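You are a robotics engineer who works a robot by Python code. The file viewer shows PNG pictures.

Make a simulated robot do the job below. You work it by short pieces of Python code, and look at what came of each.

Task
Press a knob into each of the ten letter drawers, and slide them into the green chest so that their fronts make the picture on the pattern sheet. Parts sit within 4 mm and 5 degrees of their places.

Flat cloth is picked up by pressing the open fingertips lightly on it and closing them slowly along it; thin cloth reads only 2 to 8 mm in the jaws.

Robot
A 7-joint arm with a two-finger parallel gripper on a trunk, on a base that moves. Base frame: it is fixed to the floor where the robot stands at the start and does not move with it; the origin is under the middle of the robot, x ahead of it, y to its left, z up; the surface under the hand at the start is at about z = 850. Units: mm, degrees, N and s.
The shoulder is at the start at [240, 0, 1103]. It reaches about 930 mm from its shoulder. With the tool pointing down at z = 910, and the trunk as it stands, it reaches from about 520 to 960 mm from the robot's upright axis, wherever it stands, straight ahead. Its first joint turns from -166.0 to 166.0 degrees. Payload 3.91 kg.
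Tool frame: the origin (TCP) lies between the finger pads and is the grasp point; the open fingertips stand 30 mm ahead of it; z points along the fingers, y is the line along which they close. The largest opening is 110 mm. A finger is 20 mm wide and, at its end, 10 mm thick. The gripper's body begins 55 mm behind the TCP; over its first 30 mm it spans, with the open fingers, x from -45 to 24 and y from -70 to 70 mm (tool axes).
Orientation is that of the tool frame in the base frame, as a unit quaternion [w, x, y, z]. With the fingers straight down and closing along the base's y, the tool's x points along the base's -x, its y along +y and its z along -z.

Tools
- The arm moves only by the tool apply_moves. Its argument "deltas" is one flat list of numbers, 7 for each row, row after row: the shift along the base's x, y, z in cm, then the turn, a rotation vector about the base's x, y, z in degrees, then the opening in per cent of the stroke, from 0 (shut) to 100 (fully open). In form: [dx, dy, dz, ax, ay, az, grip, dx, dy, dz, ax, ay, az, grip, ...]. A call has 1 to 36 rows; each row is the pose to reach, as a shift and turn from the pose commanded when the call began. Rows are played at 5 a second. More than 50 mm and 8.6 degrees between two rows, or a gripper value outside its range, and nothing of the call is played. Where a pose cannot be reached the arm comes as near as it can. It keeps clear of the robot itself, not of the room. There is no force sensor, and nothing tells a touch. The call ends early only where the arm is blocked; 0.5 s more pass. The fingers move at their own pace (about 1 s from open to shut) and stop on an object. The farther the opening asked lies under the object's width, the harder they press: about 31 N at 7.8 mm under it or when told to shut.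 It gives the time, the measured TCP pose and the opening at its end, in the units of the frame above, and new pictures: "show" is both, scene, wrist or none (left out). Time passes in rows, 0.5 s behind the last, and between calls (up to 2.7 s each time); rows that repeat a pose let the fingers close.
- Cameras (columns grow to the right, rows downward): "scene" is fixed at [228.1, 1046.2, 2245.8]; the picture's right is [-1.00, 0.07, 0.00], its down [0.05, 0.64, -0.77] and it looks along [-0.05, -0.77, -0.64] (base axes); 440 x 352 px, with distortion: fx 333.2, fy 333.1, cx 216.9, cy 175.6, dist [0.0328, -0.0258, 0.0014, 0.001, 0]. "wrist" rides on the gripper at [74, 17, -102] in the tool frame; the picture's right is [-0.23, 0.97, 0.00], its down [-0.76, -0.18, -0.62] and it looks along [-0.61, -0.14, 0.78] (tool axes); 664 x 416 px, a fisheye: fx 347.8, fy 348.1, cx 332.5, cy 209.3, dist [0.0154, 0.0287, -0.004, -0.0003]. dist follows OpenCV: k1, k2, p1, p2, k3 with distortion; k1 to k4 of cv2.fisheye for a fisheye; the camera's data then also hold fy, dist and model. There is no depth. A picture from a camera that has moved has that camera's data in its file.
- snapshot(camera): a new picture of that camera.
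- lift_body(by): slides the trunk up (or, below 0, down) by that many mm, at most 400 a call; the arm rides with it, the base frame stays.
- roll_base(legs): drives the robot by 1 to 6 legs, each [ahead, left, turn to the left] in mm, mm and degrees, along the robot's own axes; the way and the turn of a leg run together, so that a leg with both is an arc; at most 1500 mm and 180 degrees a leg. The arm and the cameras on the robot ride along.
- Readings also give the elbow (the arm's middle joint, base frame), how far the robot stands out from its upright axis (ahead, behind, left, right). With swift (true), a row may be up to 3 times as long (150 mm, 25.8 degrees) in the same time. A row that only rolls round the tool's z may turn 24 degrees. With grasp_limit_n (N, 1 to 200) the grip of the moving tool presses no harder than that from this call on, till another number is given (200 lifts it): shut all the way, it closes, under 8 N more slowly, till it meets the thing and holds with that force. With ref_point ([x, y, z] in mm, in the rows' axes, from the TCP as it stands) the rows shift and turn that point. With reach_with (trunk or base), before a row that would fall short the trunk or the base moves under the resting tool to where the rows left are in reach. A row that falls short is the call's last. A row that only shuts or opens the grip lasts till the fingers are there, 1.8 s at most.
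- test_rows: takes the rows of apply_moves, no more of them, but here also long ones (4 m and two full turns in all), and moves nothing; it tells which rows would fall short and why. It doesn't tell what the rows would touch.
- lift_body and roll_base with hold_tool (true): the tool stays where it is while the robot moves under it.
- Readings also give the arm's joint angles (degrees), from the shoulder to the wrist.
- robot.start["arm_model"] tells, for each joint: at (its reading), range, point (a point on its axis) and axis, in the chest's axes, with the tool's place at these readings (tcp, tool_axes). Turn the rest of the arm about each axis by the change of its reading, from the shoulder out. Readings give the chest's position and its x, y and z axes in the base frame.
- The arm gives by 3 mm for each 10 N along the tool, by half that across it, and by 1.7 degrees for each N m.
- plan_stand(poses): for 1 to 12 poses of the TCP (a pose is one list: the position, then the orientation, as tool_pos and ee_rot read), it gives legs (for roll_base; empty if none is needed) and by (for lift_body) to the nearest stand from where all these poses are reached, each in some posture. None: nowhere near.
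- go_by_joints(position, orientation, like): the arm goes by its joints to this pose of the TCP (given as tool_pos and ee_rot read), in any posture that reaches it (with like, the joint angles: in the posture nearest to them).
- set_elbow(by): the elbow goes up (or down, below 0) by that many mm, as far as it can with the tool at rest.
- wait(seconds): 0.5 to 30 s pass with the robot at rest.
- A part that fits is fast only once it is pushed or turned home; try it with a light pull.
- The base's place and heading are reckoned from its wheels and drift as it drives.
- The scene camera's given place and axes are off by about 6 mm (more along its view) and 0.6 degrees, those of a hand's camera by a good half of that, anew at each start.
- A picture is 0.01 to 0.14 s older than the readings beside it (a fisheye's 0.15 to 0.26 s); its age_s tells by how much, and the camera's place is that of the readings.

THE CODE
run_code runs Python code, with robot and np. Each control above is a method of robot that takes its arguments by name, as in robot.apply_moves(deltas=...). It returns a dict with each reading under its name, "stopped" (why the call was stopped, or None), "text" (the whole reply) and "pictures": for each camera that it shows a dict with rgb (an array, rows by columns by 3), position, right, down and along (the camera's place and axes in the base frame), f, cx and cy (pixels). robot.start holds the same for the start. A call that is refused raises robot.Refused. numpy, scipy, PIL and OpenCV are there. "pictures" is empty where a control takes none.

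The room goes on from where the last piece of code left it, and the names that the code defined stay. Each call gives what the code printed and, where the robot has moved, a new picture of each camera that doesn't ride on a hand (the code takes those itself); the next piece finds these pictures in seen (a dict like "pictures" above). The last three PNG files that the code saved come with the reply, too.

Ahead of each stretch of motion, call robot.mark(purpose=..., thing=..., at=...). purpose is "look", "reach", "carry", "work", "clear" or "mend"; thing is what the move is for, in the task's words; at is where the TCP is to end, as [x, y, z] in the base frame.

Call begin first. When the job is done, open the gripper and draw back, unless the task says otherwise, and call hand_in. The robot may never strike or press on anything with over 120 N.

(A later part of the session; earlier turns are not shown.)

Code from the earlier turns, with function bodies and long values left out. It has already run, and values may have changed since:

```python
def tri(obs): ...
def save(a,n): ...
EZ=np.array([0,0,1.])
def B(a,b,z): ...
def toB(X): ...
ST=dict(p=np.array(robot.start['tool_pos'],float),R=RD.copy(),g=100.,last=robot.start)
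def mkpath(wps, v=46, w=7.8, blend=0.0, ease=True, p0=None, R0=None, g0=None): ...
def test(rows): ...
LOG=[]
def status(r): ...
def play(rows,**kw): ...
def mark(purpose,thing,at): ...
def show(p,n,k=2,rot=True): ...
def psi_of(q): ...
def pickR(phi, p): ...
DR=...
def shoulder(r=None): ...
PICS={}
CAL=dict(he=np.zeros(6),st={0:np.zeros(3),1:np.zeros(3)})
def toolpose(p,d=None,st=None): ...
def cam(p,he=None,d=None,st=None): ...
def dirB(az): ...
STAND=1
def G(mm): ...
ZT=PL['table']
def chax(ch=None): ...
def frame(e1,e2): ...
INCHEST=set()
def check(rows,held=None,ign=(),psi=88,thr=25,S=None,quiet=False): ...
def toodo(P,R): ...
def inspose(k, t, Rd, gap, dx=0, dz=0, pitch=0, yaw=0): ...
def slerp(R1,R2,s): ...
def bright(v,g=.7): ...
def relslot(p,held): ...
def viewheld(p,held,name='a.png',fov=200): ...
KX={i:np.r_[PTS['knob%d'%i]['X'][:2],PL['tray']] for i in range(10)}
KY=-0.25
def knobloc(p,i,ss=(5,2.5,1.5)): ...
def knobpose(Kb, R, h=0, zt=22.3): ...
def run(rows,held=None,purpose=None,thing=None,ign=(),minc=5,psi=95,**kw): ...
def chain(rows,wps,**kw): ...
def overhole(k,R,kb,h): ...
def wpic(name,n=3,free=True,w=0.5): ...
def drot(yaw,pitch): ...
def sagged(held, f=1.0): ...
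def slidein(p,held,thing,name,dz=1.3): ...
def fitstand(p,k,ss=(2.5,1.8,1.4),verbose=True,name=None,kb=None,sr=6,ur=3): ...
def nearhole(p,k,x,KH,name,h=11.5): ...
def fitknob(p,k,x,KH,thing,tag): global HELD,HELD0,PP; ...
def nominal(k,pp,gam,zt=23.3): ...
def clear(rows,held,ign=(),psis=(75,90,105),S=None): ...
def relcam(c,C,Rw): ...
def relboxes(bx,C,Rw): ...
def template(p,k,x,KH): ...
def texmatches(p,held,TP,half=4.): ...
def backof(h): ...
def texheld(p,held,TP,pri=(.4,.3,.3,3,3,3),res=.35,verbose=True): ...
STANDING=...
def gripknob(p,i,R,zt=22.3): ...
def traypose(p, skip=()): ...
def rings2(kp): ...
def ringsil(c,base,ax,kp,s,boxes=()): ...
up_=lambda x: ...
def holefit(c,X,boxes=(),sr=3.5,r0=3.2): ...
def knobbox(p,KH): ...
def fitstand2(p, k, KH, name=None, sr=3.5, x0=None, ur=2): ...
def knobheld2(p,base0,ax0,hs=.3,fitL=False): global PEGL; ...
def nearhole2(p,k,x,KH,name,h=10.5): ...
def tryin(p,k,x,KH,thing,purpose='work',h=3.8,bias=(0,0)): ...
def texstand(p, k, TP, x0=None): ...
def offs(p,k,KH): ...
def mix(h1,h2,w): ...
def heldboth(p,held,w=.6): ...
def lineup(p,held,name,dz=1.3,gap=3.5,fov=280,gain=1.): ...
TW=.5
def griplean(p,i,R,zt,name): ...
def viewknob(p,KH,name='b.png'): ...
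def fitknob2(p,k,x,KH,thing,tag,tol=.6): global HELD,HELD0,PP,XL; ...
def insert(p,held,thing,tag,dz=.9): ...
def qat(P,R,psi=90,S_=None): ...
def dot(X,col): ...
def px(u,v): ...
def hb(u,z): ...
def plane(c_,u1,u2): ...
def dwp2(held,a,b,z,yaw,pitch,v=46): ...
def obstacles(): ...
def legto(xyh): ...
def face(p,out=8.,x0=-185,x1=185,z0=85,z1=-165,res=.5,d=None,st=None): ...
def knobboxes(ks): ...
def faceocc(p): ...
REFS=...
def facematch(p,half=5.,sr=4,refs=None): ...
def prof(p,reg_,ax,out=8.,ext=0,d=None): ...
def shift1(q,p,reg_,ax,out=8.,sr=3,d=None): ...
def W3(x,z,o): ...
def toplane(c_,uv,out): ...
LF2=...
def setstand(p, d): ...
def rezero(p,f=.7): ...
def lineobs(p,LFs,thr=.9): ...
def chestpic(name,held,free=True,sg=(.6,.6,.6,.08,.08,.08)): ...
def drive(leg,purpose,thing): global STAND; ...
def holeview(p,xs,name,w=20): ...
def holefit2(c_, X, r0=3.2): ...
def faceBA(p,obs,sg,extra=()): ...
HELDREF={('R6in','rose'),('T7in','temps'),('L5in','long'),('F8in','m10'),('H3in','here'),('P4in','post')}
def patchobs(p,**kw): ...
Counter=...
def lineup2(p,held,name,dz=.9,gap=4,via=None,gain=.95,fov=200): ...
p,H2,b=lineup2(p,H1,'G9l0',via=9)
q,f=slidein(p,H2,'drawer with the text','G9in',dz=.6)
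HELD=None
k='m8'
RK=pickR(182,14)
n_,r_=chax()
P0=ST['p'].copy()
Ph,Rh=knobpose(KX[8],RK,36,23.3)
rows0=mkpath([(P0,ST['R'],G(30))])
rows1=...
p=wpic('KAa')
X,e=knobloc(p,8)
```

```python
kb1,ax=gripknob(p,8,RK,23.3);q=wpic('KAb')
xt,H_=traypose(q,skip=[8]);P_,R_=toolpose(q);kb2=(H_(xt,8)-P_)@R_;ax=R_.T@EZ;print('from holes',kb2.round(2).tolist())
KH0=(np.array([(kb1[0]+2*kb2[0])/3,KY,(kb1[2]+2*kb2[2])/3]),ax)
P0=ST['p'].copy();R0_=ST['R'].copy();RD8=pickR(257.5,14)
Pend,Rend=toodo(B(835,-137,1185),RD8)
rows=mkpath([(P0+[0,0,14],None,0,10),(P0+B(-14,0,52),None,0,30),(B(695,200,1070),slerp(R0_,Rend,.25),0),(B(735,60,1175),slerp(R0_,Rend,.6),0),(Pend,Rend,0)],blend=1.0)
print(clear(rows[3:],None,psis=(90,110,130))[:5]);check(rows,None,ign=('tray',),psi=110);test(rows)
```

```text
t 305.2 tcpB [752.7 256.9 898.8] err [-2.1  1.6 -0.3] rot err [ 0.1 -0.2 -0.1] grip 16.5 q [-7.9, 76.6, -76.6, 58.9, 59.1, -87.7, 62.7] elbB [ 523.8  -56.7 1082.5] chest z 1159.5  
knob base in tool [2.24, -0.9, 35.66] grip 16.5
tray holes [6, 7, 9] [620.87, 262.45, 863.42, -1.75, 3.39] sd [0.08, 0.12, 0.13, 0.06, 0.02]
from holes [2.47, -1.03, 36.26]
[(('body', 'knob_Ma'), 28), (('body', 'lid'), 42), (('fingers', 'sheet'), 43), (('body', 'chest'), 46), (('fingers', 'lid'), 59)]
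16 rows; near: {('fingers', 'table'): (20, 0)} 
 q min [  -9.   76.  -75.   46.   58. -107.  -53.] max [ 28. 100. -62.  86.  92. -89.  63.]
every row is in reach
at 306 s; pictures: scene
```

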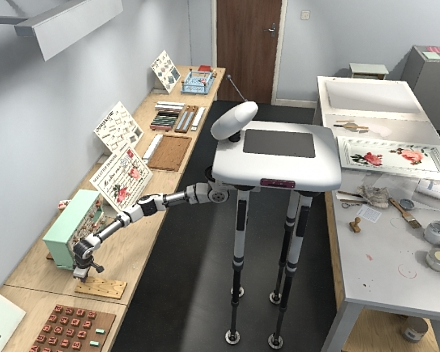

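```python
r=run(rows,None,'carry','knob',ign=('tray',),psi=110,minc=12)
assert np.linalg.norm(np.array(r['tool_pos'])-ST['p'])<6
HOME5=list(ST['last']['robot x, y, heading']);ST5=CAL['st'][STAND].copy()
r=drive([175,0,0],'carry','knob')
p=wpic('FAb');show(p,'a.png',rot=False);print('psi',psi_of(np.array(ST['last']['joint angles'])),toB(shoulder()[0]))
KH=knobheld2(p,*KH0);x8=fitstand(p,'m8',kb=KH,sr=8,ur=2,name='b.png');d8=np.array(x8)[[0,1,3]]-DR['m8'];print(d8.round(2))
```

```text
16 rows; near: {} 
 q min [  -9.   76.  -75.   46.   58. -107.  -53.] max [ 28. 100. -62.  86.  92. -89.  63.]
t 309.9 tcpB [ 842.9 -138.7 1186.6] err [3.4 1.7 1.6] rot err [-0.  -0.2 -0.2] grip 16.5 q [25.5, 100.3, -64.4, 44.6, 91.0, -107.1, -53.7] elbB [ 508.7 -263.9 1239.6] chest z 1159.4  
None [78.7, -165.4, -13.0] moved [178.2  -0.4  -1.6]
t 312.2 tcpB [1020.  -139.2 1185.2] err [0. 0. 0.] rot err [0. 0. 0.] grip 16.5 q [25.5, 100.3, -64.4, 44.7, 91.0, -107.0, -53.6] elbB [ 686.5 -263.3 1237.1] chest z 1158.0  
psi 110.12785774294696 [ 355.  -143.1 1158. ]
FAb knob [2.6, -0.38, 35.67] x [-0.09, -0.13, 1.0, 0.33, 6.64] [(9, -0.28), (13, -0.94), (24, -0.05)]
m8 [1018.97, -135.48, 953.56, 286.88] {'fh+1': (1, -0.04), 'fh-1': (15, -0.01), 'fv-1': (16, -0.03)}
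[ 0.4 -2.5 -0.7]
at 313 s; pictures: scene, a.png, b.png
```

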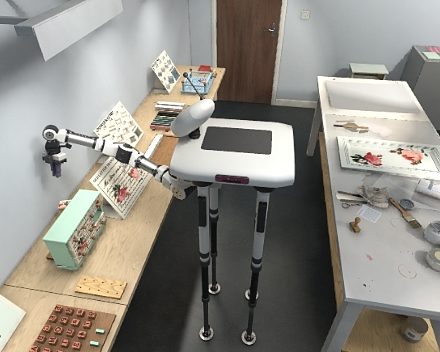

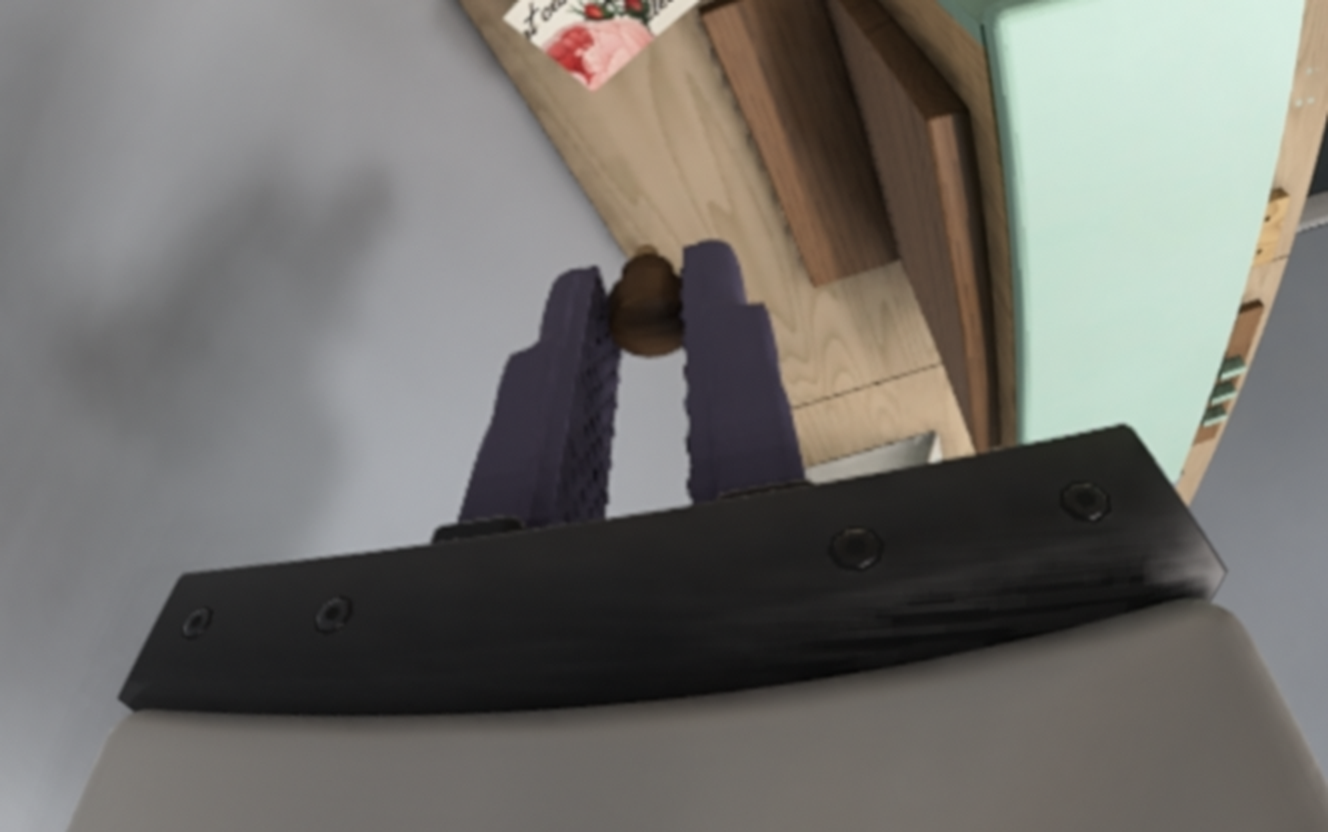

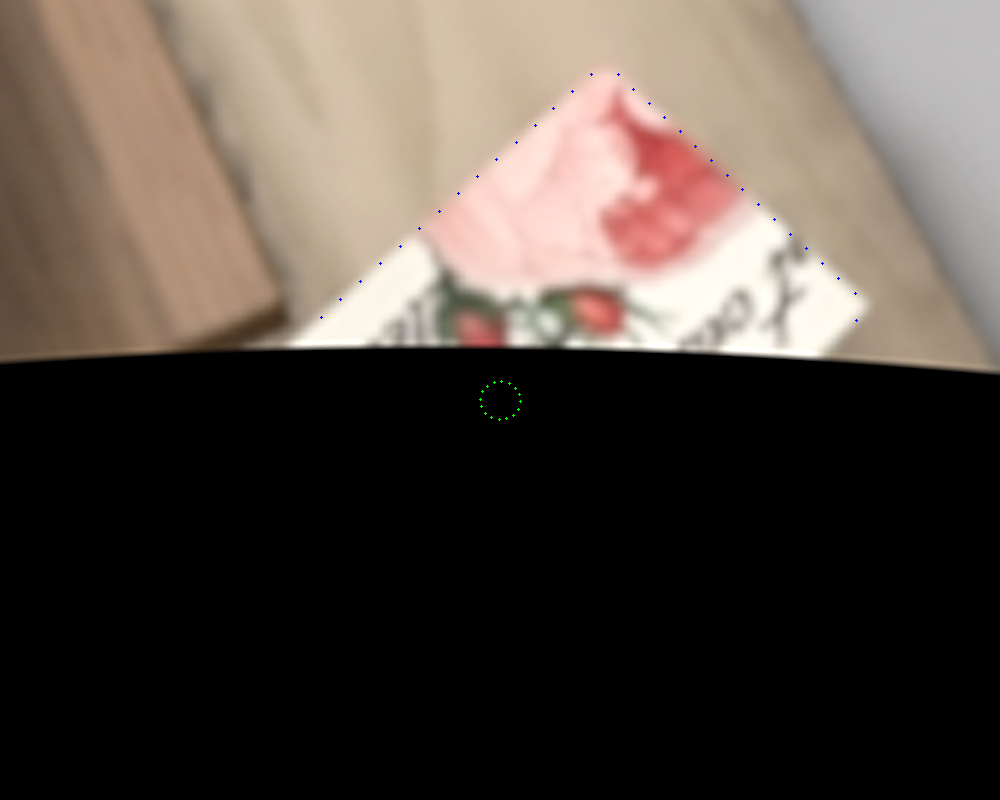

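```python
CAL['st'][STAND][:2]-=B(*d8[:2],0)[:2]
c1,c2=cam(p),cam(PICS['F9b'])
X,e=tri([(c1,(930/2,120/2)),(c2,(980/2,394/2))]);print('upright corner',toB(X),e)
X2,e=tri([(c1,(815/2,286/2)),(c2,(877/2,419/2))]);print('plate far corner',toB(X2),e)
cw=c1;print('plate near corner',hb((702,8),X2[2]),'lid back',hb((990,25),1088),hb((1020,440),1088),'wall foot',hb((458,0),ZT),hb((625,255),ZT))
_ob3=obstacles
def obstacles():
    o=_ob3();a,b,z=toB(X_UP);o['stop']=(B(a-8,(b+200)/2,(z+ZT)/2),frame(dirB(-1.4),dirB(88.6)),np.array([11,(200-b)/2+3,(z-ZT)/2+3]))
    o['stopfoot']=(B(955,(b+200)/2,ZT+8),frame(dirB(-1.4),dirB(88.6)),np.array([40,(200-b)/2+3,10]));return o
X_UP=X.copy()
Po,Ro=overhole(k,RD8,KH[0],22);rows=mkpath([(Po+[0,0,40],Ro,0),(Po,Ro,0,22)],blend=.6)
print(clear(rows+[(Po-[0,0,25],Ro,0)],None,psis=(55,75,90),ign=('m8',))[:7])
```

```text
upright corner [ 929.3  -69.2 1048.7] [array([-0.1,  0. ]), array([ 0.1, -0. ])]
plate far corner [1008.8  166.5  865.5] [array([ 0.1, -0. ]), array([-0.1,  0. ])]
plate near corner [999.8 -75.4 865.5] lid back [ 913.6 -120.2 1088. ] [ 921.    99.6 1088. ] wall foot [1124.8 -145.4  849.6] [1132.6   81.4  849.6]
[(('forearm', 'sheet'), 10), (('body', 'chest'), 38), (('body', 'wall'), 39), (('body', 'lid'), 41), (('body', 'stop'), 41), (('j6', 'wall'), 53), (('body', 'sheet'), 59)]
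at 313 s; pictures: none, as the robot has not moved
```

```python
mark('carry','knob',Po)
r=robot.set_elbow(by=88);status(r);ps=psi_of(np.array(r['joint angles']));print('psi',ps);assert ps<68
r=run(rows,None,'carry','knob',psi=ps+20,minc=15);print('psi',psi_of(np.array(r['joint angles'])))
p=wpic('FAc');KH=knobheld2(p,*KH0);x0=fitstand(p,k,kb=KH,sr=5,ur=2,name='b.png')
Y,n_ok=holefit2(cam(p),B(*x0[:3]));xh=np.r_[toB(Y),x0[3]];print(xh.round(2).tolist(),n_ok)
holeview(p,[xh,x0],'a.png');viewknob(p,KH,'c.png')
P_,R_=toolpose(p);print(toB(B(*xh[:3])-(P_+R_@KH[0])))
```

```text
t 314.3 tcpB [1019.9 -138.8 1185.7] err [-0.2  0.4  0.5] rot err [-0.1 -0.1  0.1] grip 16.5 q [26.3, 118.7, -110.7, 44.7, 136.4, -90.1, -61.1] elbB [ 656.3 -252.9 1318.7] chest z 1158.0  
psi 60.22881264667874
6 rows; near: {} 
 q min [ 29.  99. -96.  46. 112. -95. -56.] max [ 34. 111. -92.  59. 118. -81. -54.]
t 316.5 tcpB [1021.  -142.6 1012.4] err [-0.8  2.   1.6] rot err [-0.2 -0.3 -0.1] grip 16.5 q [33.7, 104.1, -104.9, 60.3, 121.0, -76.0, -55.3] elbB [ 665.4 -306.2 1231.6] chest z 1155.4  
psi 70.16905134194597
FAc knob [2.84, -0.59, 35.6] x [-0.38, -0.34, 0.8, 0.34, 6.64] [(8, -0.31), (10, -0.58), (22, -0.08)]
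m8 [1018.93, -132.62, 953.51, 287.08] {'bt': (9, -0.27), 'fh+1': (22, 0.14), 'fh-1': (9, -0.16), 'fv+1': (10, 0.15), 'fv-1': (6, -0.08), 'lb+1': (7, -0.2), 'lt-1': (13, -1.01)}
[1019.05, -132.73, 953.51, 287.08] 20
[  0.8  -1.3 -23.5]
at 317 s; pictures: scene, b.png, a.png, c.png
```

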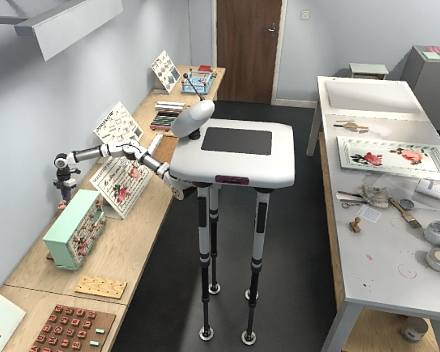

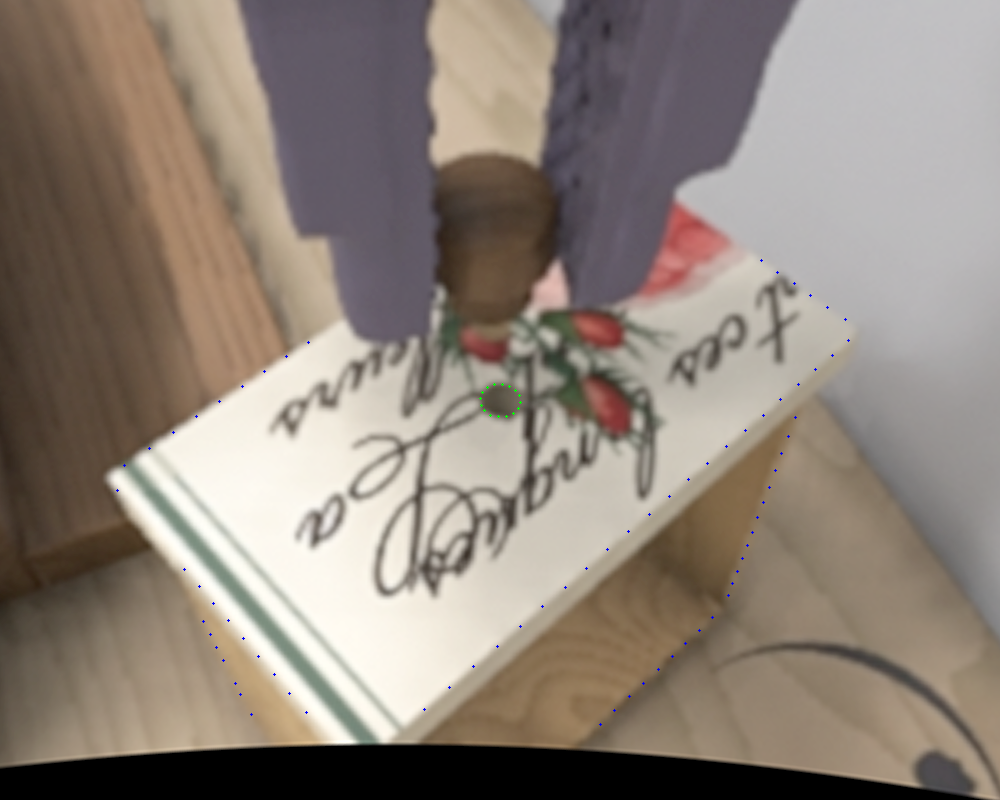

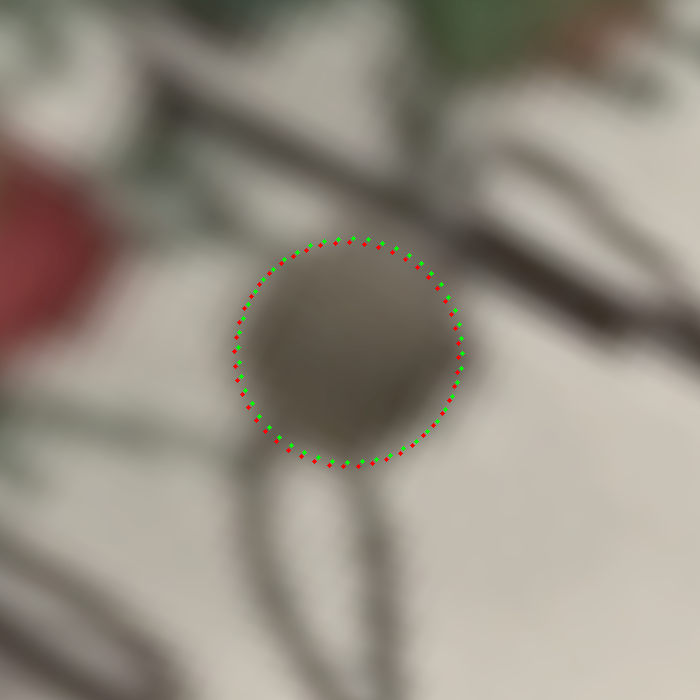

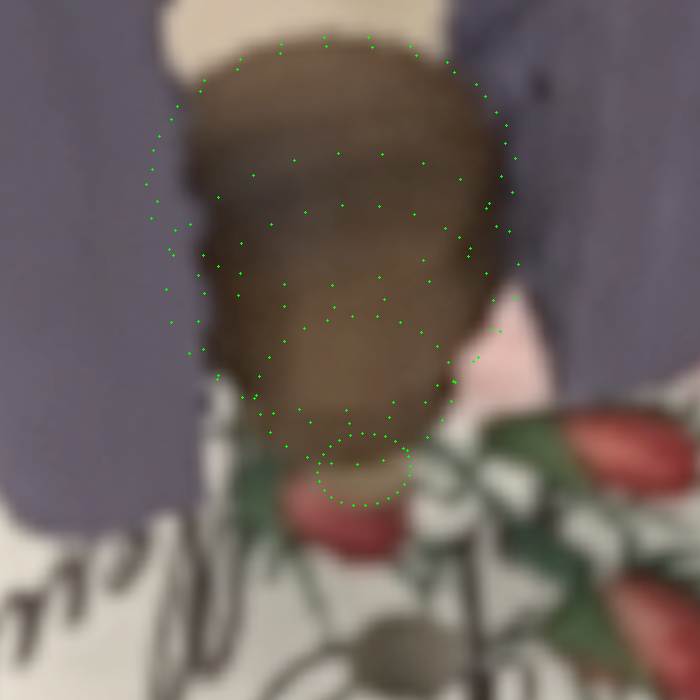

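```python
KHb=knobheld2(PICS['FAb'],*KH0);viewknob(PICS['FAb'],KHb,'a.png')
KH=((2*KHb[0]+KH[0])/3,KHb[1]);print(KH)
```

```text
FAb knob [2.6, -0.38, 35.67] x [-0.09, -0.13, 1.0, 0.33, 6.64] [(9, -0.28), (13, -0.94), (24, -0.05)]
(array([ 2.7, -0.4, 35.6]), array([-0.3, -0. , -1. ]))
at 317 s; pictures: a.png
```

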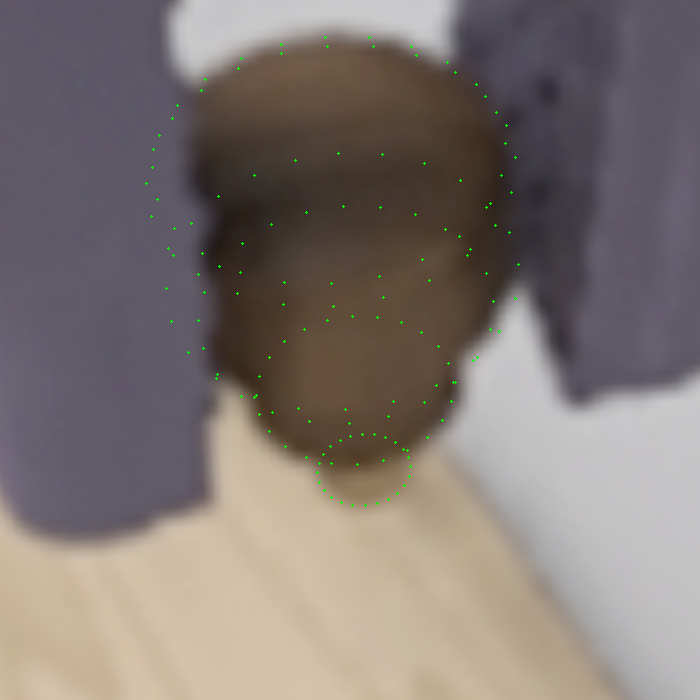

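```python
x=xh;p=fitknob2(p,k,x,KH,'drawer with the rosebuds','GA');print('psi',psi_of(np.array(ST['last']['joint angles'])))
```

```text
hole - knob [  0.9  -1.5 -23.5]
t 318.0 tcpB [1021.9 -145.2  998.7] err [-0.8  0.9  1.6] rot err [-0.1 -0.3  0. ] grip 16.5 q [33.8, 103.1, -106.0, 60.4, 120.9, -74.6, -55.7] elbB [ 672.8 -308.2 1231.1] chest z 1156.6  
GAb hole - knob [0.48, 1.29, -9.3] z 953.26
t 318.7 tcpB [1021.9 -145.1  999.1] err [-1.2  0.   2. ] rot err [-0.1 -0.3  0. ] grip 16.5 q [33.8, 103.1, -106.0, 60.4, 120.9, -74.6, -55.7] elbB [ 672.8 -308.2 1231.1] chest z 1156.6  
GAb0 hole - knob [0.41, 1.31, -9.39] z 953.2
t 319.6 tcpB [1022.3 -144.   998.9] err [-1.   0.2  1.9] rot err [-0.1 -0.3  0. ] grip 16.5 q [33.5, 103.0, -106.0, 60.1, 120.8, -74.7, -55.8] elbB [ 672.7 -306.2 1230.1] chest z 1156.6  
GAb1 hole - knob [-0.46, 0.19, -9.43] z 952.98
hole - knob [-0.27, 0.12, -9.43]
t 321.2 tcpB [1023.  -144.   991.5] err [-0.1 -0.   0.1] rot err [-0.1 -0.3  0. ] grip 16.5 q [33.6, 102.5, -106.1, 60.3, 120.4, -74.3, -55.7] elbB [ 670.3 -308.9 1226.3] chest z 1156.6  
held up by -0.6
t 322.0 tcpB [1022.7 -144.1  989.1] err [-0.4 -0.1  7. ] rot err [ 0.  -0.6 -0.3] grip 16.5 q [33.7, 102.0, -105.9, 60.4, 120.0, -73.8, -55.7] elbB [ 667.7 -309.7 1222. ] chest z 1158.1  
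pressed, held up by 7.2 seat height 1.7
t 323.3 tcpB [1021.5 -145.4 1010.4] err [-1.5 -1.4  0.8] rot err [-0.2 -0.2 -0.2] grip 16.1 q [33.5, 104.0, -105.6, 59.7, 121.5, -75.7, -55.8] elbB [ 668.  -303.4 1236.3] chest z 1156.2  
held change [-0.36, 0.12, -0.08, -0.45, 0.65, 0.13] {'bt': (11, 0.05), 'bv+1': (1, 0.49), 'fh+1': (24, -0.05), 'fh-1': (8, -0.07), 'fv+1': (15, -0.08), 'fv-1': (3, -0.28), 'lb+1': (11, -0.04), 'lt-1': (11, 0.02)}
tex n 21058 res 0.17 [0.02, 0.16, 0.04, 0.3, -0.03, -0.11] sd [0.03, 0.02, 0.06, 0.07, 0.14, 0.03]
held change [0.02, -0.05, -0.09, -0.22, -0.01, 0.12] {'bt': (11, 0.05), 'bv+1': (1, 0.4), 'fh+1': (24, 0.04), 'fh-1': (9, -0.11), 'fv+1': (15, 0.19), 'fv-1': (3, -0.14), 'lb+1': (11, -0.01), 'lt-1': (10, 0.35)}
  back: edges - print [0.39, -0.19, 0.08]
psi 69.64474948820296
at 324 s; pictures: scene, b.png
```

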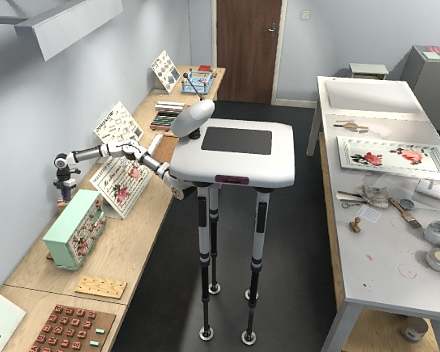

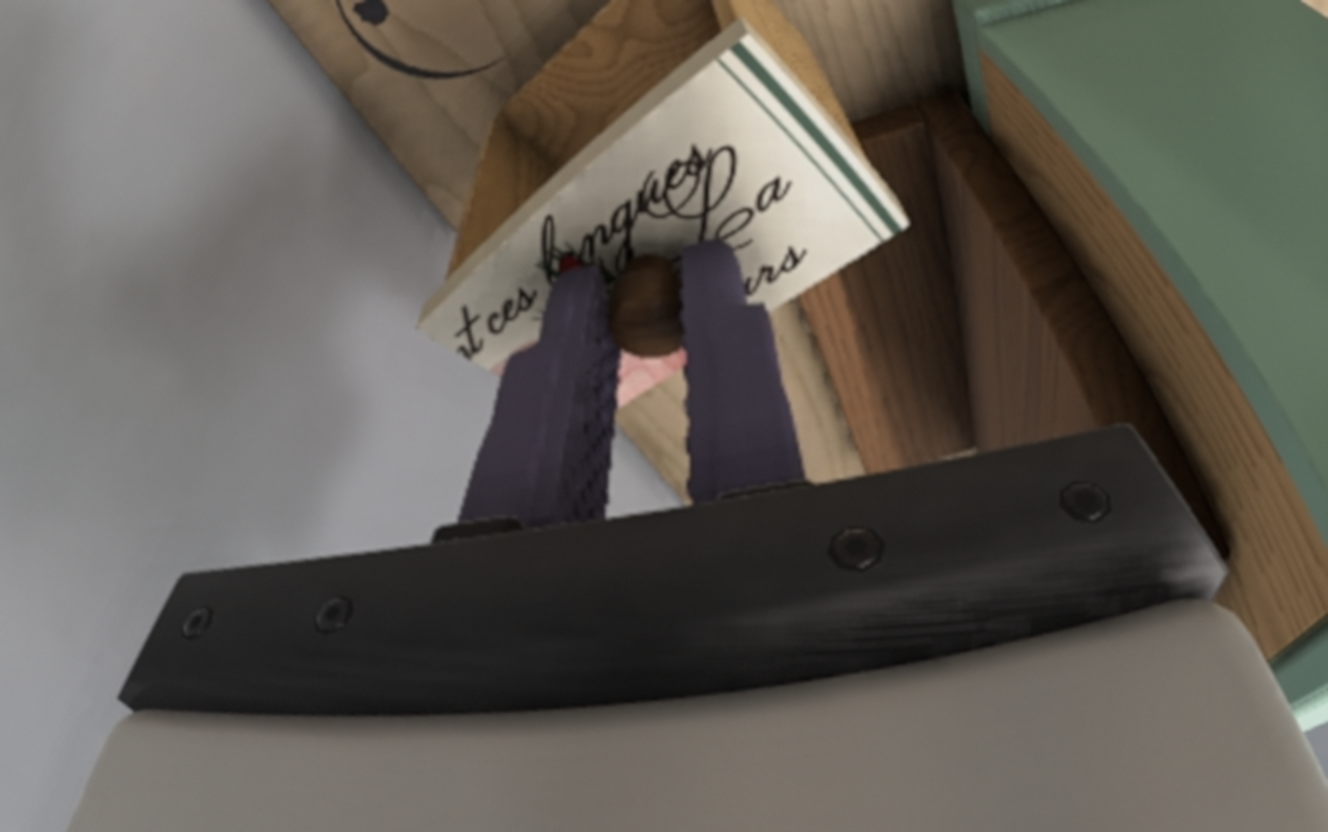

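```python
rowsA=mkpath([dwp2(HELD,1016,-135,1060,288,3,40),dwp2(HELD,995,-140,1170,298,22),dwp2(HELD,948,-140,1262,324,50)],blend=1.)
print(clear(rowsA,HELD,psis=(60,75,95))[:7]);check(rowsA,HELD,psi=75);test(rowsA)
Hs=sagged(HELD,1.);Pi,Ri=inspose(*Hs,gap=24,dz=1.5);Pj,Rj=inspose(*Hs,gap=38,dz=5)
for leg in ((-180,0),(-180,-60),(-190,-90),(-200,-40),(-180,-120)):
    dv=B(*leg,0);S_=shoulder()[0]+dv;rr=[(rowsA[-1][0]+dv*s,rowsA[-1][1],15) for s in np.linspace(0,1,10)]
    cl=min([clear([x_]*2,HELD,psis=(70,100),S=shoulder()[0]+dv*s)[:1] or [('',99)] for x_,s in zip(rr,np.linspace(0,1,10))],key=lambda z:z[0][1])
    rb=mkpath([dwp2(HELD,700,-105,1190,342,48),dwp2(HELD,662,-62,1085,354,55),dwp2(HELD,655,-50,1012,358.6,75),(Pj,Rj,0,30),(Pi,Ri,0,14)],blend=1.,p0=rr[-1][0],R0=rr[-1][1])
    Q=np.array([qat(P,R,85,S_)[0] for P,R,g in rb]);print(leg,toB(S_),cl,'q4 max',Q[:,3].max(),'q6 min',Q[:,5].min(),clear(rb,HELD,psis=(75,105),S=S_)[:3])
```

```text
[(('held', 'wall'), 35), (('forearm', 'sheet'), 35), (('held', 'chest'), 36), (('held', 'table'), 37), (('held', 'lid'), 37), (('body', 'chest'), 38), (('body', 'wall'), 39)]
11 rows; near: {} 
 q min [  34.  102. -100.   60.  105.  -80.  -75.] max [ 68. 120. -72. 100. 118. -57. -55.]
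every row is in reach
(-180, 0) [ 175.3 -142.1 1156.2] [(('held', 'sheet'), 33)] q4 max 145.0 q6 min -80.0 [(('held', 'lid'), 14), (('held', 'chest'), 16), (('held', 'knob_stamp'), 17)]
(-180, -60) [ 175.3 -202.1 1156.2] [(('held', 'sheet'), 33)] q4 max 142.0 q6 min -89.0 [(('held', 'lid'), 14), (('held', 'chest'), 16), (('held', 'knob_stamp'), 17)]
(-190, -90) [ 165.3 -232.1 1156.2] [(('held', 'sheet'), 33)] q4 max 139.0 q6 min -91.0 [(('held', 'lid'), 13), (('held', 'chest'), 16), (('held', 'knob_stamp'), 17)]
(-200, -40) [ 155.3 -182.1 1156.2] [(('held', 'sheet'), 34)] q4 max 140.0 q6 min -84.0 [(('held', 'lid'), 13), (('held', 'chest'), 16), (('held', 'knob_stamp'), 17)]
(-180, -120) [ 175.3 -262.1 1156.2] [(('held', 'sheet'), 33)] q4 max 137.0 q6 min -96.0 [(('held', 'lid'), 14), (('held', 'chest'), 16), (('held', 'knob_stamp'), 17)]
at 324 s; pictures: scene
```

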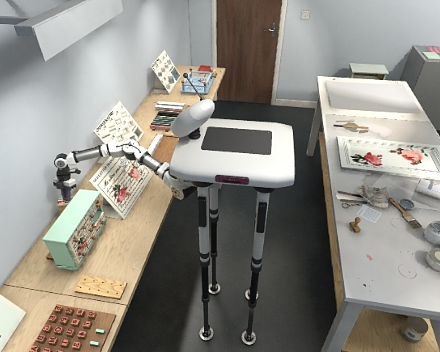

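```python
r=run(rowsA,HELD,'carry','drawer with the rosebuds',psi=75,minc=15)
assert np.linalg.norm(np.array(r['tool_pos'])-ST['p'])<6
r=drive([-190,-60,0],'carry','drawer with the rosebuds');assert not LOG[-1]['stopped']
CAL['st'][STAND]=ST5.copy()
p=wpic('GAd');show(p,'a.png',rot=False);print('psi',psi_of(np.array(ST['last']['joint angles'])),toB(shoulder()[0]))
Hs=sagged(HELD,1.);Pi,Ri=inspose(*Hs,gap=27,dz=1.5);Pj,Rj=inspose(*Hs,gap=42,dz=5)
rows=mkpath([dwp2(HELD,685,-110,1190,342,46),dwp2(HELD,650,-62,1085,354,54),dwp2(HELD,648,-50,1012,358.6,75),(Pj,Rj,0,30),(Pi,Ri,0,14)],blend=1.)
print(clear(rows,HELD,psis=(75,90,110))[:7]);check(rows,HELD,psi=90);test(rows)
```

```text
11 rows; near: {} 
 q min [  34.  102. -100.   60.  105.  -80.  -75.] max [ 68. 120. -72. 100. 118. -57. -55.]
t 326.6 tcpB [ 927.6 -150.6 1286.6] err [0.  1.4 0.4] rot err [-0.  -0.   0.2] grip 16.1 q [62.4, 109.2, -64.2, 100.5, 93.9, -69.2, -73.3] elbB [ 539.7 -421.5 1292.6] chest z 1158.7  
None [-121.8, -179.1, -13.0] moved [-188.4  -60.3   -1.2]
t 329.2 tcpB [ 737.8 -210.9 1286.2] err [0. 0. 0.] rot err [0. 0. 0.] grip 16.1 q [62.4, 109.2, -64.2, 100.5, 93.9, -69.2, -73.3] elbB [ 352.  -481.6 1290.4] chest z 1157.8  
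psi 90.67229985217324 [ 165.  -202.6 1158.2]
[(('held', 'knob_stamp'), 18), (('held', 'chest'), 19), (('held', 'knob_post'), 19), (('held', 'lid'), 25), (('held', 'knob_rose'), 28), (('held', 'knob_m9'), 46), (('held', 'sheet'), 49)]
13 rows; near: {('held', 'lid'): (25, 4), ('held', 'knob_post'): (19, 12), ('held', 'knob_stamp'): (18, 12), ('held', 'chest'): (19, 12)} 
 q min [  45.   81. -112.  102.  -12.  -88.  -73.] max [ 62. 109. -64. 142.  94. -69. -51.]
every row is in reach
at 330 s; pictures: scene, a.png
```

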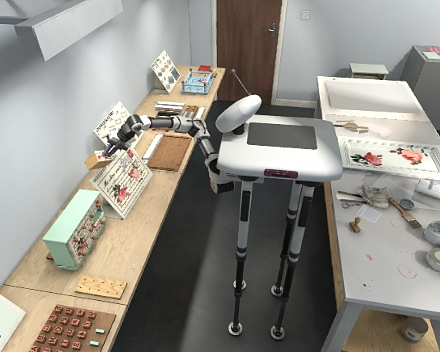

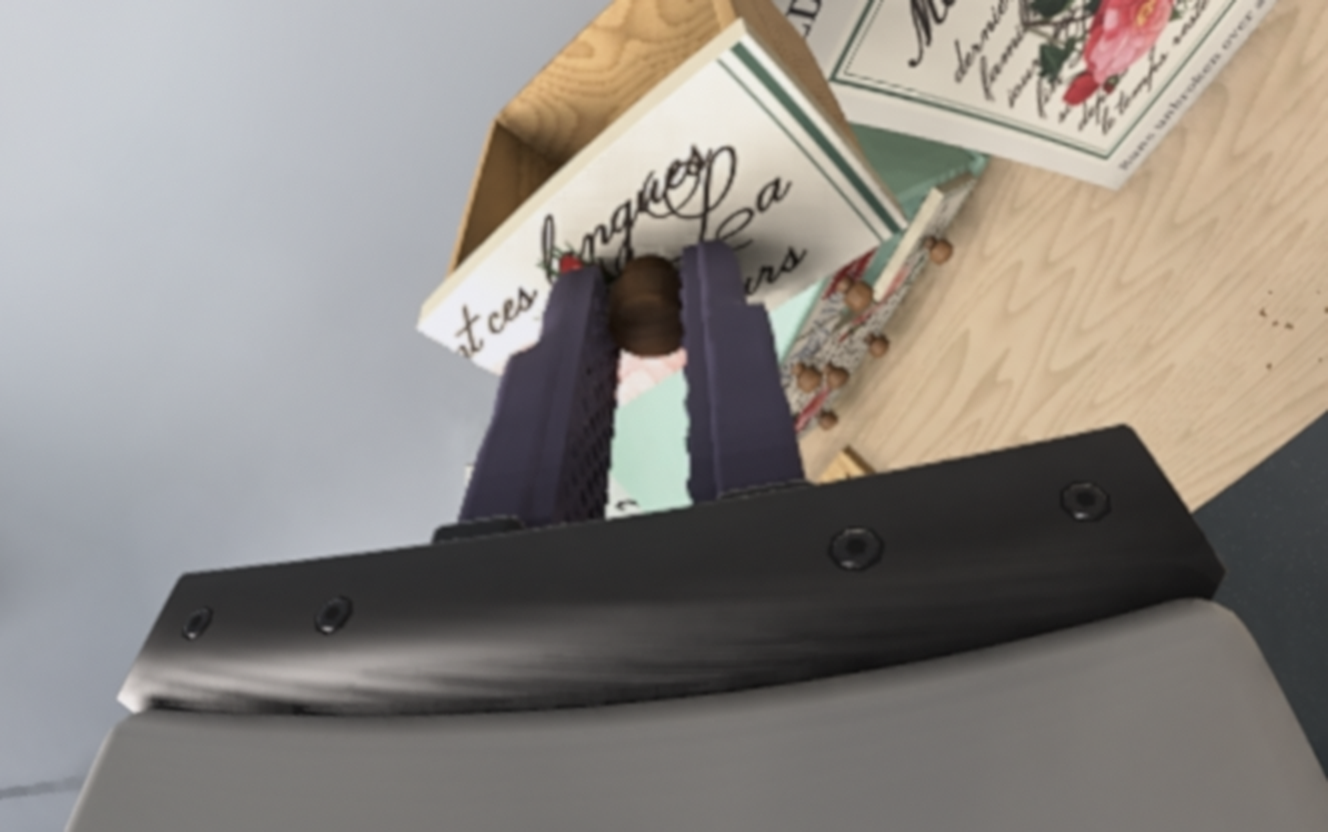

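```python
r=run(rows,HELD,'carry','drawer with the rosebuds',psi=90,minc=12)
p=wpic('GAe');p.update(standing=set(STANDING),inchest=set(INCHEST),held=Hs)
for it,sr in enumerate((8,3,2.5)):
    obs=lineobs(p,LF2)+patchobs(p,sr=sr);print(len(obs),dict(Counter((o[0],o[2][0][0]) for o in obs)))
    p['d'][2:]=0
    D,s_=faceBA(p,obs,np.array([4,4,.6,.08,.08,.3]),());p['d']=D['GAe'].copy()
H1=heldboth(p,Hs,TW);relslot(p,H1);viewheld(p,H1,'a.png',260);show(p,'b.png',rot=False)
```

```text
13 rows; near: {('held', 'knob_post'): (19, 12), ('held', 'knob_stamp'): (18, 12), ('held', 'chest'): (19, 12)} 
 q min [  45.   81. -112.  102.  -12.  -88.  -73.] max [ 62. 109. -64. 142.  94. -69. -51.]
t 332.9 tcpB [648.5 -53.3 986.5] err [ 0.3 -1.   0.2] rot err [-0.  -0.  -0.1] grip 16.3 q [38.1, 96.0, -118.6, 135.2, -5.6, -89.2, -35.2] elbB [ 468.5 -399.  1181.8] chest z 1161.4  
340 {('Ma', 'GAe'): 3, ('Ma', 'M2j'): 17, ('Ma', 'H3in'): 9, ('stamp', 'H3in'): 3, ('Ma', 'H3l1'): 5, ('stamp', 'H3l1'): 3, ('here', 'P4e'): 2, ('post', 'P4e'): 17, ('stamp', 'P4e'): 1, ('Ma', 'L5in'): 3, ('here', 'L5in'): 25, ('post', 'L5in'): 12, ('Ma', 'R6d'): 17, ('here', 'R6d'): 17, ('post', 'R6d'): 21, ('here', 'R6in'): 8, ('post', 'R6in'): 25, ('stamp', 'R6in'): 3, ('Ma', 'T7in'): 3, ('temps', 'T7in'): 1, ('temps', 'K8a'): 4, ('Ma', 'F8in'): 12, ('here', 'F8in'): 16, ('temps', 'F8in'): 8, ('m10', 'F8in'): 25, ('temps', 'K9a'): 10, ('m10', 'K9a'): 5, ('here', 'G9in'): 28, ('post', 'G9in'): 10, ('m10', 'G9in'): 22, ('m9', 'G9in'): 5}
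GAe d [1.33, 0.98, -0.76, -0.11, 0.08, 0.16] bench [ 1.1  1.3 -0.8] sd [0.6, 0.23, 0.23, 0.04, 0.06, 0.1] outs {'Ma': 9.27, 'here': 8.98, 'm10': 9.51, 'm9': 8.51, 'post': 9.39, 'stamp': 9.44, 'temps': 9.18} rms 0.26 edges 0
312 {('Ma', 'GAe'): 3, ('Ma', 'M2j'): 18, ('Ma', 'H3in'): 9, ('stamp', 'H3in'): 1, ('Ma', 'H3l1'): 5, ('stamp', 'H3l1'): 1, ('here', 'P4e'): 2, ('post', 'P4e'): 17, ('Ma', 'L5in'): 3, ('here', 'L5in'): 25, ('post', 'L5in'): 13, ('Ma', 'R6d'): 5, ('here', 'R6d'): 16, ('post', 'R6d'): 21, ('here', 'R6in'): 8, ('post', 'R6in'): 22, ('stamp', 'R6in'): 1, ('Ma', 'T7in'): 3, ('temps', 'K8a'): 4, ('Ma', 'F8in'): 12, ('here', 'F8in'): 15, ('temps', 'F8in'): 8, ('m10', 'F8in'): 25, ('temps', 'K9a'): 8, ('here', 'G9in'): 28, ('post', 'G9in'): 12, ('m10', 'G9in'): 21, ('m9', 'G9in'): 5, ('rose', 'G9in'): 1}
GAe d [1.27, 0.9, -0.68, -0.13, 0.1, 0.18] bench [ 1.   1.2 -0.7] sd [0.54, 0.22, 0.24, 0.04, 0.06, 0.09] outs {'Ma': 9.27, 'here': 9.02, 'm10': 9.49, 'm9': 8.5, 'post': 9.43, 'rose': 8.93, 'stamp': 9.3, 'temps': 9.11} rms 0.14 edges 0
283 {('Ma', 'GAe'): 3, ('Ma', 'M2j'): 18, ('Ma', 'H3in'): 9, ('Ma', 'H3l1'): 5, ('stamp', 'H3l1'): 1, ('here', 'P4e'): 2, ('post', 'P4e'): 16, ('Ma', 'L5in'): 3, ('here', 'L5in'): 25, ('post', 'L5in'): 12, ('here', 'R6d'): 6, ('post', 'R6d'): 18, ('here', 'R6in'): 8, ('post', 'R6in'): 22, ('stamp', 'R6in'): 1, ('Ma', 'T7in'): 3, ('temps', 'K8a'): 4, ('Ma', 'F8in'): 13, ('here', 'F8in'): 15, ('temps', 'F8in'): 8, ('m10', 'F8in'): 25, ('here', 'G9in'): 28, ('post', 'G9in'): 10, ('m10', 'G9in'): 22, ('m9', 'G9in'): 5, ('rose', 'G9in'): 1}
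GAe d [1.43, 0.82, -0.66, -0.16, 0.11, 0.2] bench [ 1.2  1.1 -0.7] sd [0.55, 0.22, 0.24, 0.04, 0.06, 0.1] outs {'Ma': 9.21, 'here': 8.98, 'm10': 9.43, 'm9': 8.47, 'post': 9.48, 'rose': 8.95, 'stamp': 9.35, 'temps': 9.0} rms 0.14 edges 0
tex n 20846 res 0.16 [0.3, 0.01, 0.19, -0.1, -1.68, 0.36] sd [0.03, 0.02, 0.06, 0.08, 0.15, 0.03]
held change [0.0, -0.0, 0.0, 0.0, 0.0, 0.0] {'bt': (13, 0.67), 'bv+1': (6, 0.05), 'fh+1': (23, -1.09), 'fh-1': (7, -0.11), 'fv+1': (11, 0.45), 'fv-1': (3, 0.09), 'lb+1': (9, -0.17), 'lt-1': (10, 1.01)}
  back: edges - print [0.0, 0.0, 0.0]
back (right,up,out) [-2.93, -1.86, 25.27] front [-1.31, 1.05, 129.16] rot(pitch,yaw,roll) [-1.6, 0.89, -0.2]
at 333 s; pictures: scene, a.png, b.png
```

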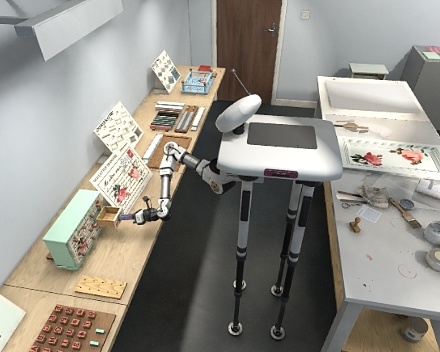

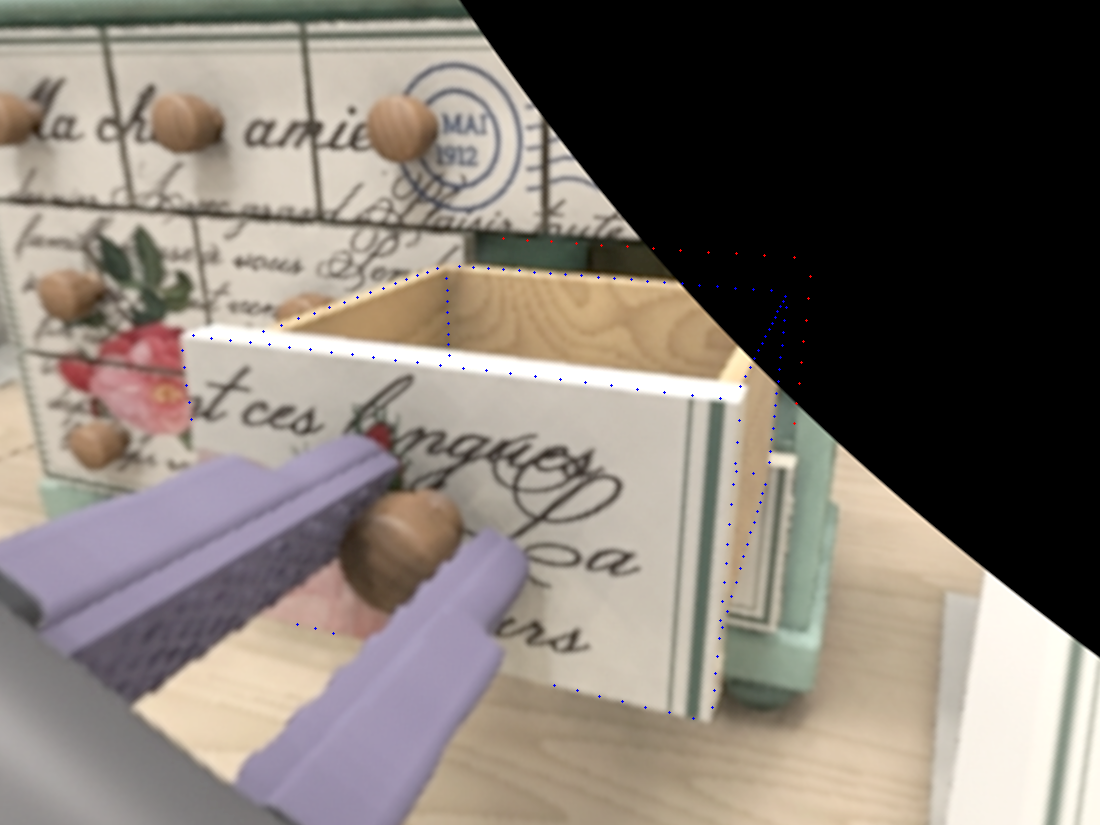

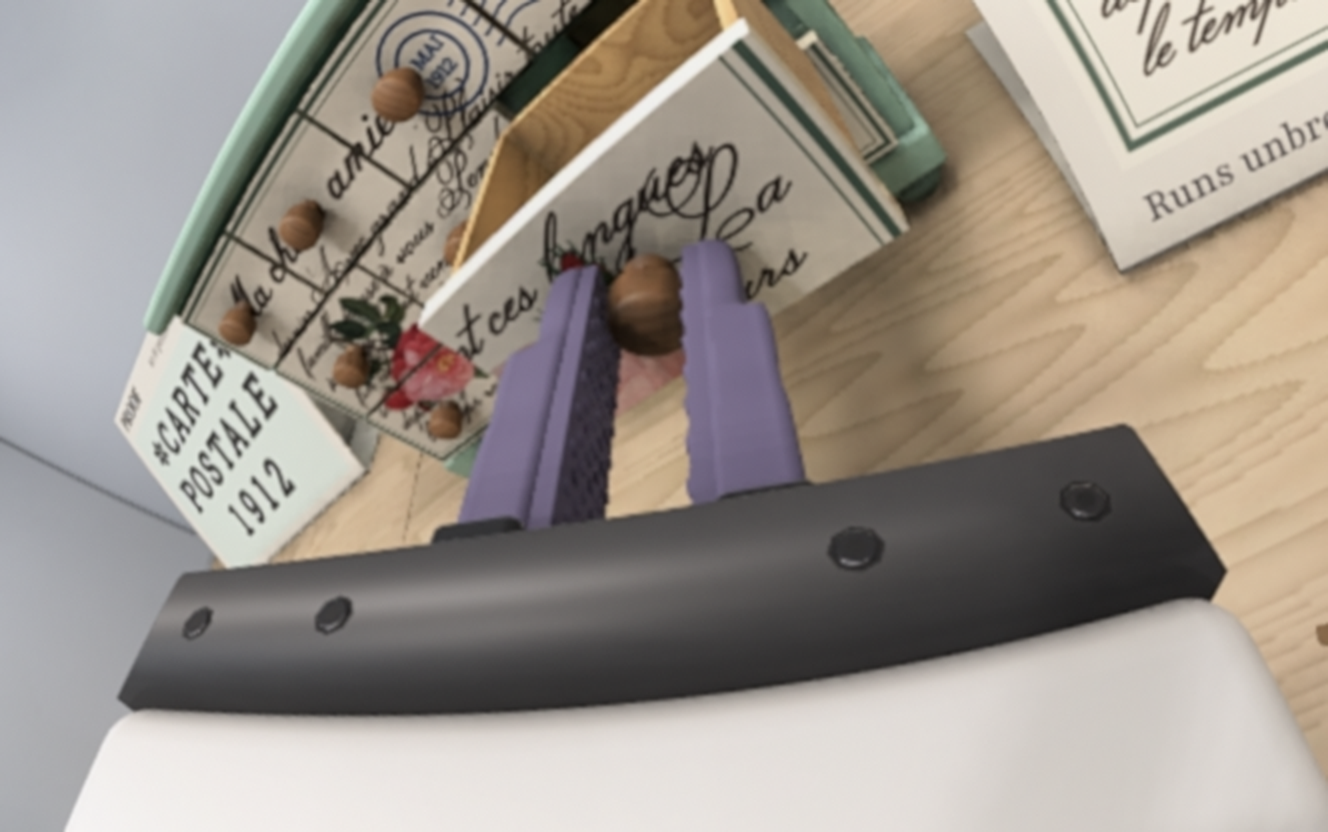

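```python
from scipy.optimize import least_squares as _ls
def least_squares(f,x0,**kw):
    x0=np.asarray(x0,float)
    if np.linalg.norm(x0)>.3: return _ls(f,x0,**kw)
    o=_ls(lambda y:f(y-1),x0+1,**kw);o.x=o.x-1;return o
setstand(p,D['GAe']);H1=heldboth(p,H1,TW);relslot(p,H1)
mark('carry','drawer with the rosebuds into its opening',inspose(*H1,gap=3)[0])
p,H2,b=lineup2(p,H1,'GAl0',via=9)
```

```text
stand 7 [-2.2, 5.44, 0.17]
tex n 20960 res 0.16 [-0.01, 0.0, 0.02, 0.01, 0.0, 0.0] sd [0.03, 0.02, 0.06, 0.08, 0.15, 0.03]
held change [-0.43, 0.14, 0.05, 0.18, 0.48, -0.08] {'bt': (13, -0.1), 'bv+1': (6, 0.07), 'fh+1': (24, -0.07), 'fh-1': (7, 0.16), 'fv+1': (11, 0.28), 'fv-1': (3, -0.35), 'lb+1': (9, -0.21), 'lt-1': (10, 0.8)}
  back: edges - print [0.05, 0.58, 0.03]
back (right,up,out) [-2.93, -1.55, 25.26] front [-1.35, 0.87, 129.16] rot(pitch,yaw,roll) [-1.34, 0.87, -0.18]
t 334.4 tcpB [668.9 -53.3 984.1] err [-0.3  0.4 -1.4] rot err [ 0.1  0.2 -0. ] grip 16.3 q [37.6, 95.8, -118.5, 131.8, -6.1, -87.7, -35.3] elbB [ 469.3 -393.6 1178.1] chest z 1161.4  
  features 339
GAl0 d [0.35, -0.47, -0.01, -0.11, 0.05, 0.01] bench [ 0.5 -0.4 -0. ] sd [0.34, 0.15, 0.19, 0.04, 0.06, 0.06] outs {'Ma': 9.27, 'here': 8.98, 'm10': 9.51, 'm9': 8.4, 'post': 9.41, 'stamp': 9.43, 'temps': 9.16} rms 0.16 edges 0
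tex n 20852 res 0.16 [0.21, -0.06, -0.02, -0.07, -0.22, 0.05] sd [0.03, 0.02, 0.06, 0.08, 0.15, 0.03]
held change [-0.45, 0.07, -0.04, 0.06, 0.35, -0.09] {'bt': (13, -0.11), 'bv+1': (6, -0.02), 'fh+1': (24, -0.06), 'fh-1': (8, 0.05), 'fv+1': (11, 0.03), 'fv-1': (2, 0.22), 'lb+1': (7, -0.33), 'lt-1': (9, 0.83)}
  back: edges - print [0.05, 0.28, 0.13]
back (right,up,out) [-0.56, 0.51, 4.82] front [-0.43, 0.91, 108.76] rot(pitch,yaw,roll) [-0.22, 0.07, 0.05]
at 335 s; pictures: scene, a.png
```

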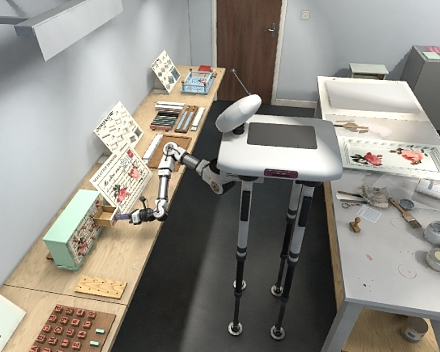

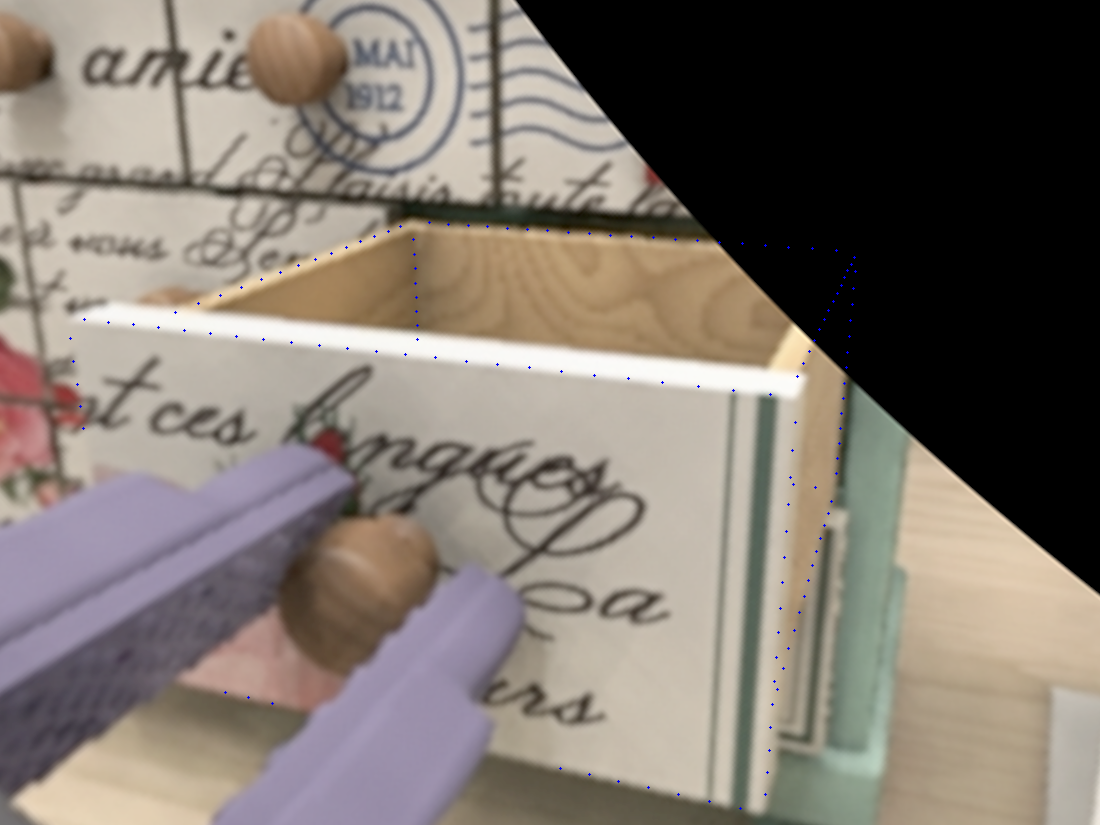

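```python
HELD=H2;q,f=slidein(p,H2,'drawer with the rosebuds','GAin',dz=.9);show(q,'b.png',rot=False);save(bright(face(q,res=.3)),'a.png')
```

```text
t 336.0 tcpB [680.6 -54.8 986.4] err [-0.4 -0.4  1. ] rot err [-0.  -0.   0.2] grip 16.3 q [37.6, 95.8, -118.3, 130.0, -6.4, -86.0, -35.1] elbB [ 469.3 -393.6 1178.1] chest z 1161.4  
lag [ 0.7  2.1 -0.2]
t 337.7 tcpB [767.9 -57.4 984.9] err [-3.6 -0.5  0.4] rot err [0.  0.2 0.2] grip 16.3 q [35.5, 96.3, -116.4, 115.4, -3.9, -72.9, -35.0] elbB [ 479.5 -382.5 1179.1] chest z 1157.6  
lag [0.9 1.5 3. ]
  features 220
GAin d [0.69, 0.53, -0.88, 0.03, 0.03, 0.05] bench [ 0.6  0.7 -0.9] sd [0.22, 0.14, 0.13, 0.04, 0.06, 0.04] outs {'Ma': 9.26, 'here': 9.21, 'm10': 9.35, 'm9': 8.94, 'post': 9.55, 'rose': 9.36, 'stamp': 9.18} rms 0.19 edges 0
back (right,up,out) [-0.95, -0.22, -95.02] front [-0.64, -0.39, 8.92] rot(pitch,yaw,roll) [0.09, 0.17, -0.16]
at 338 s; pictures: scene, b.png, a.png
```

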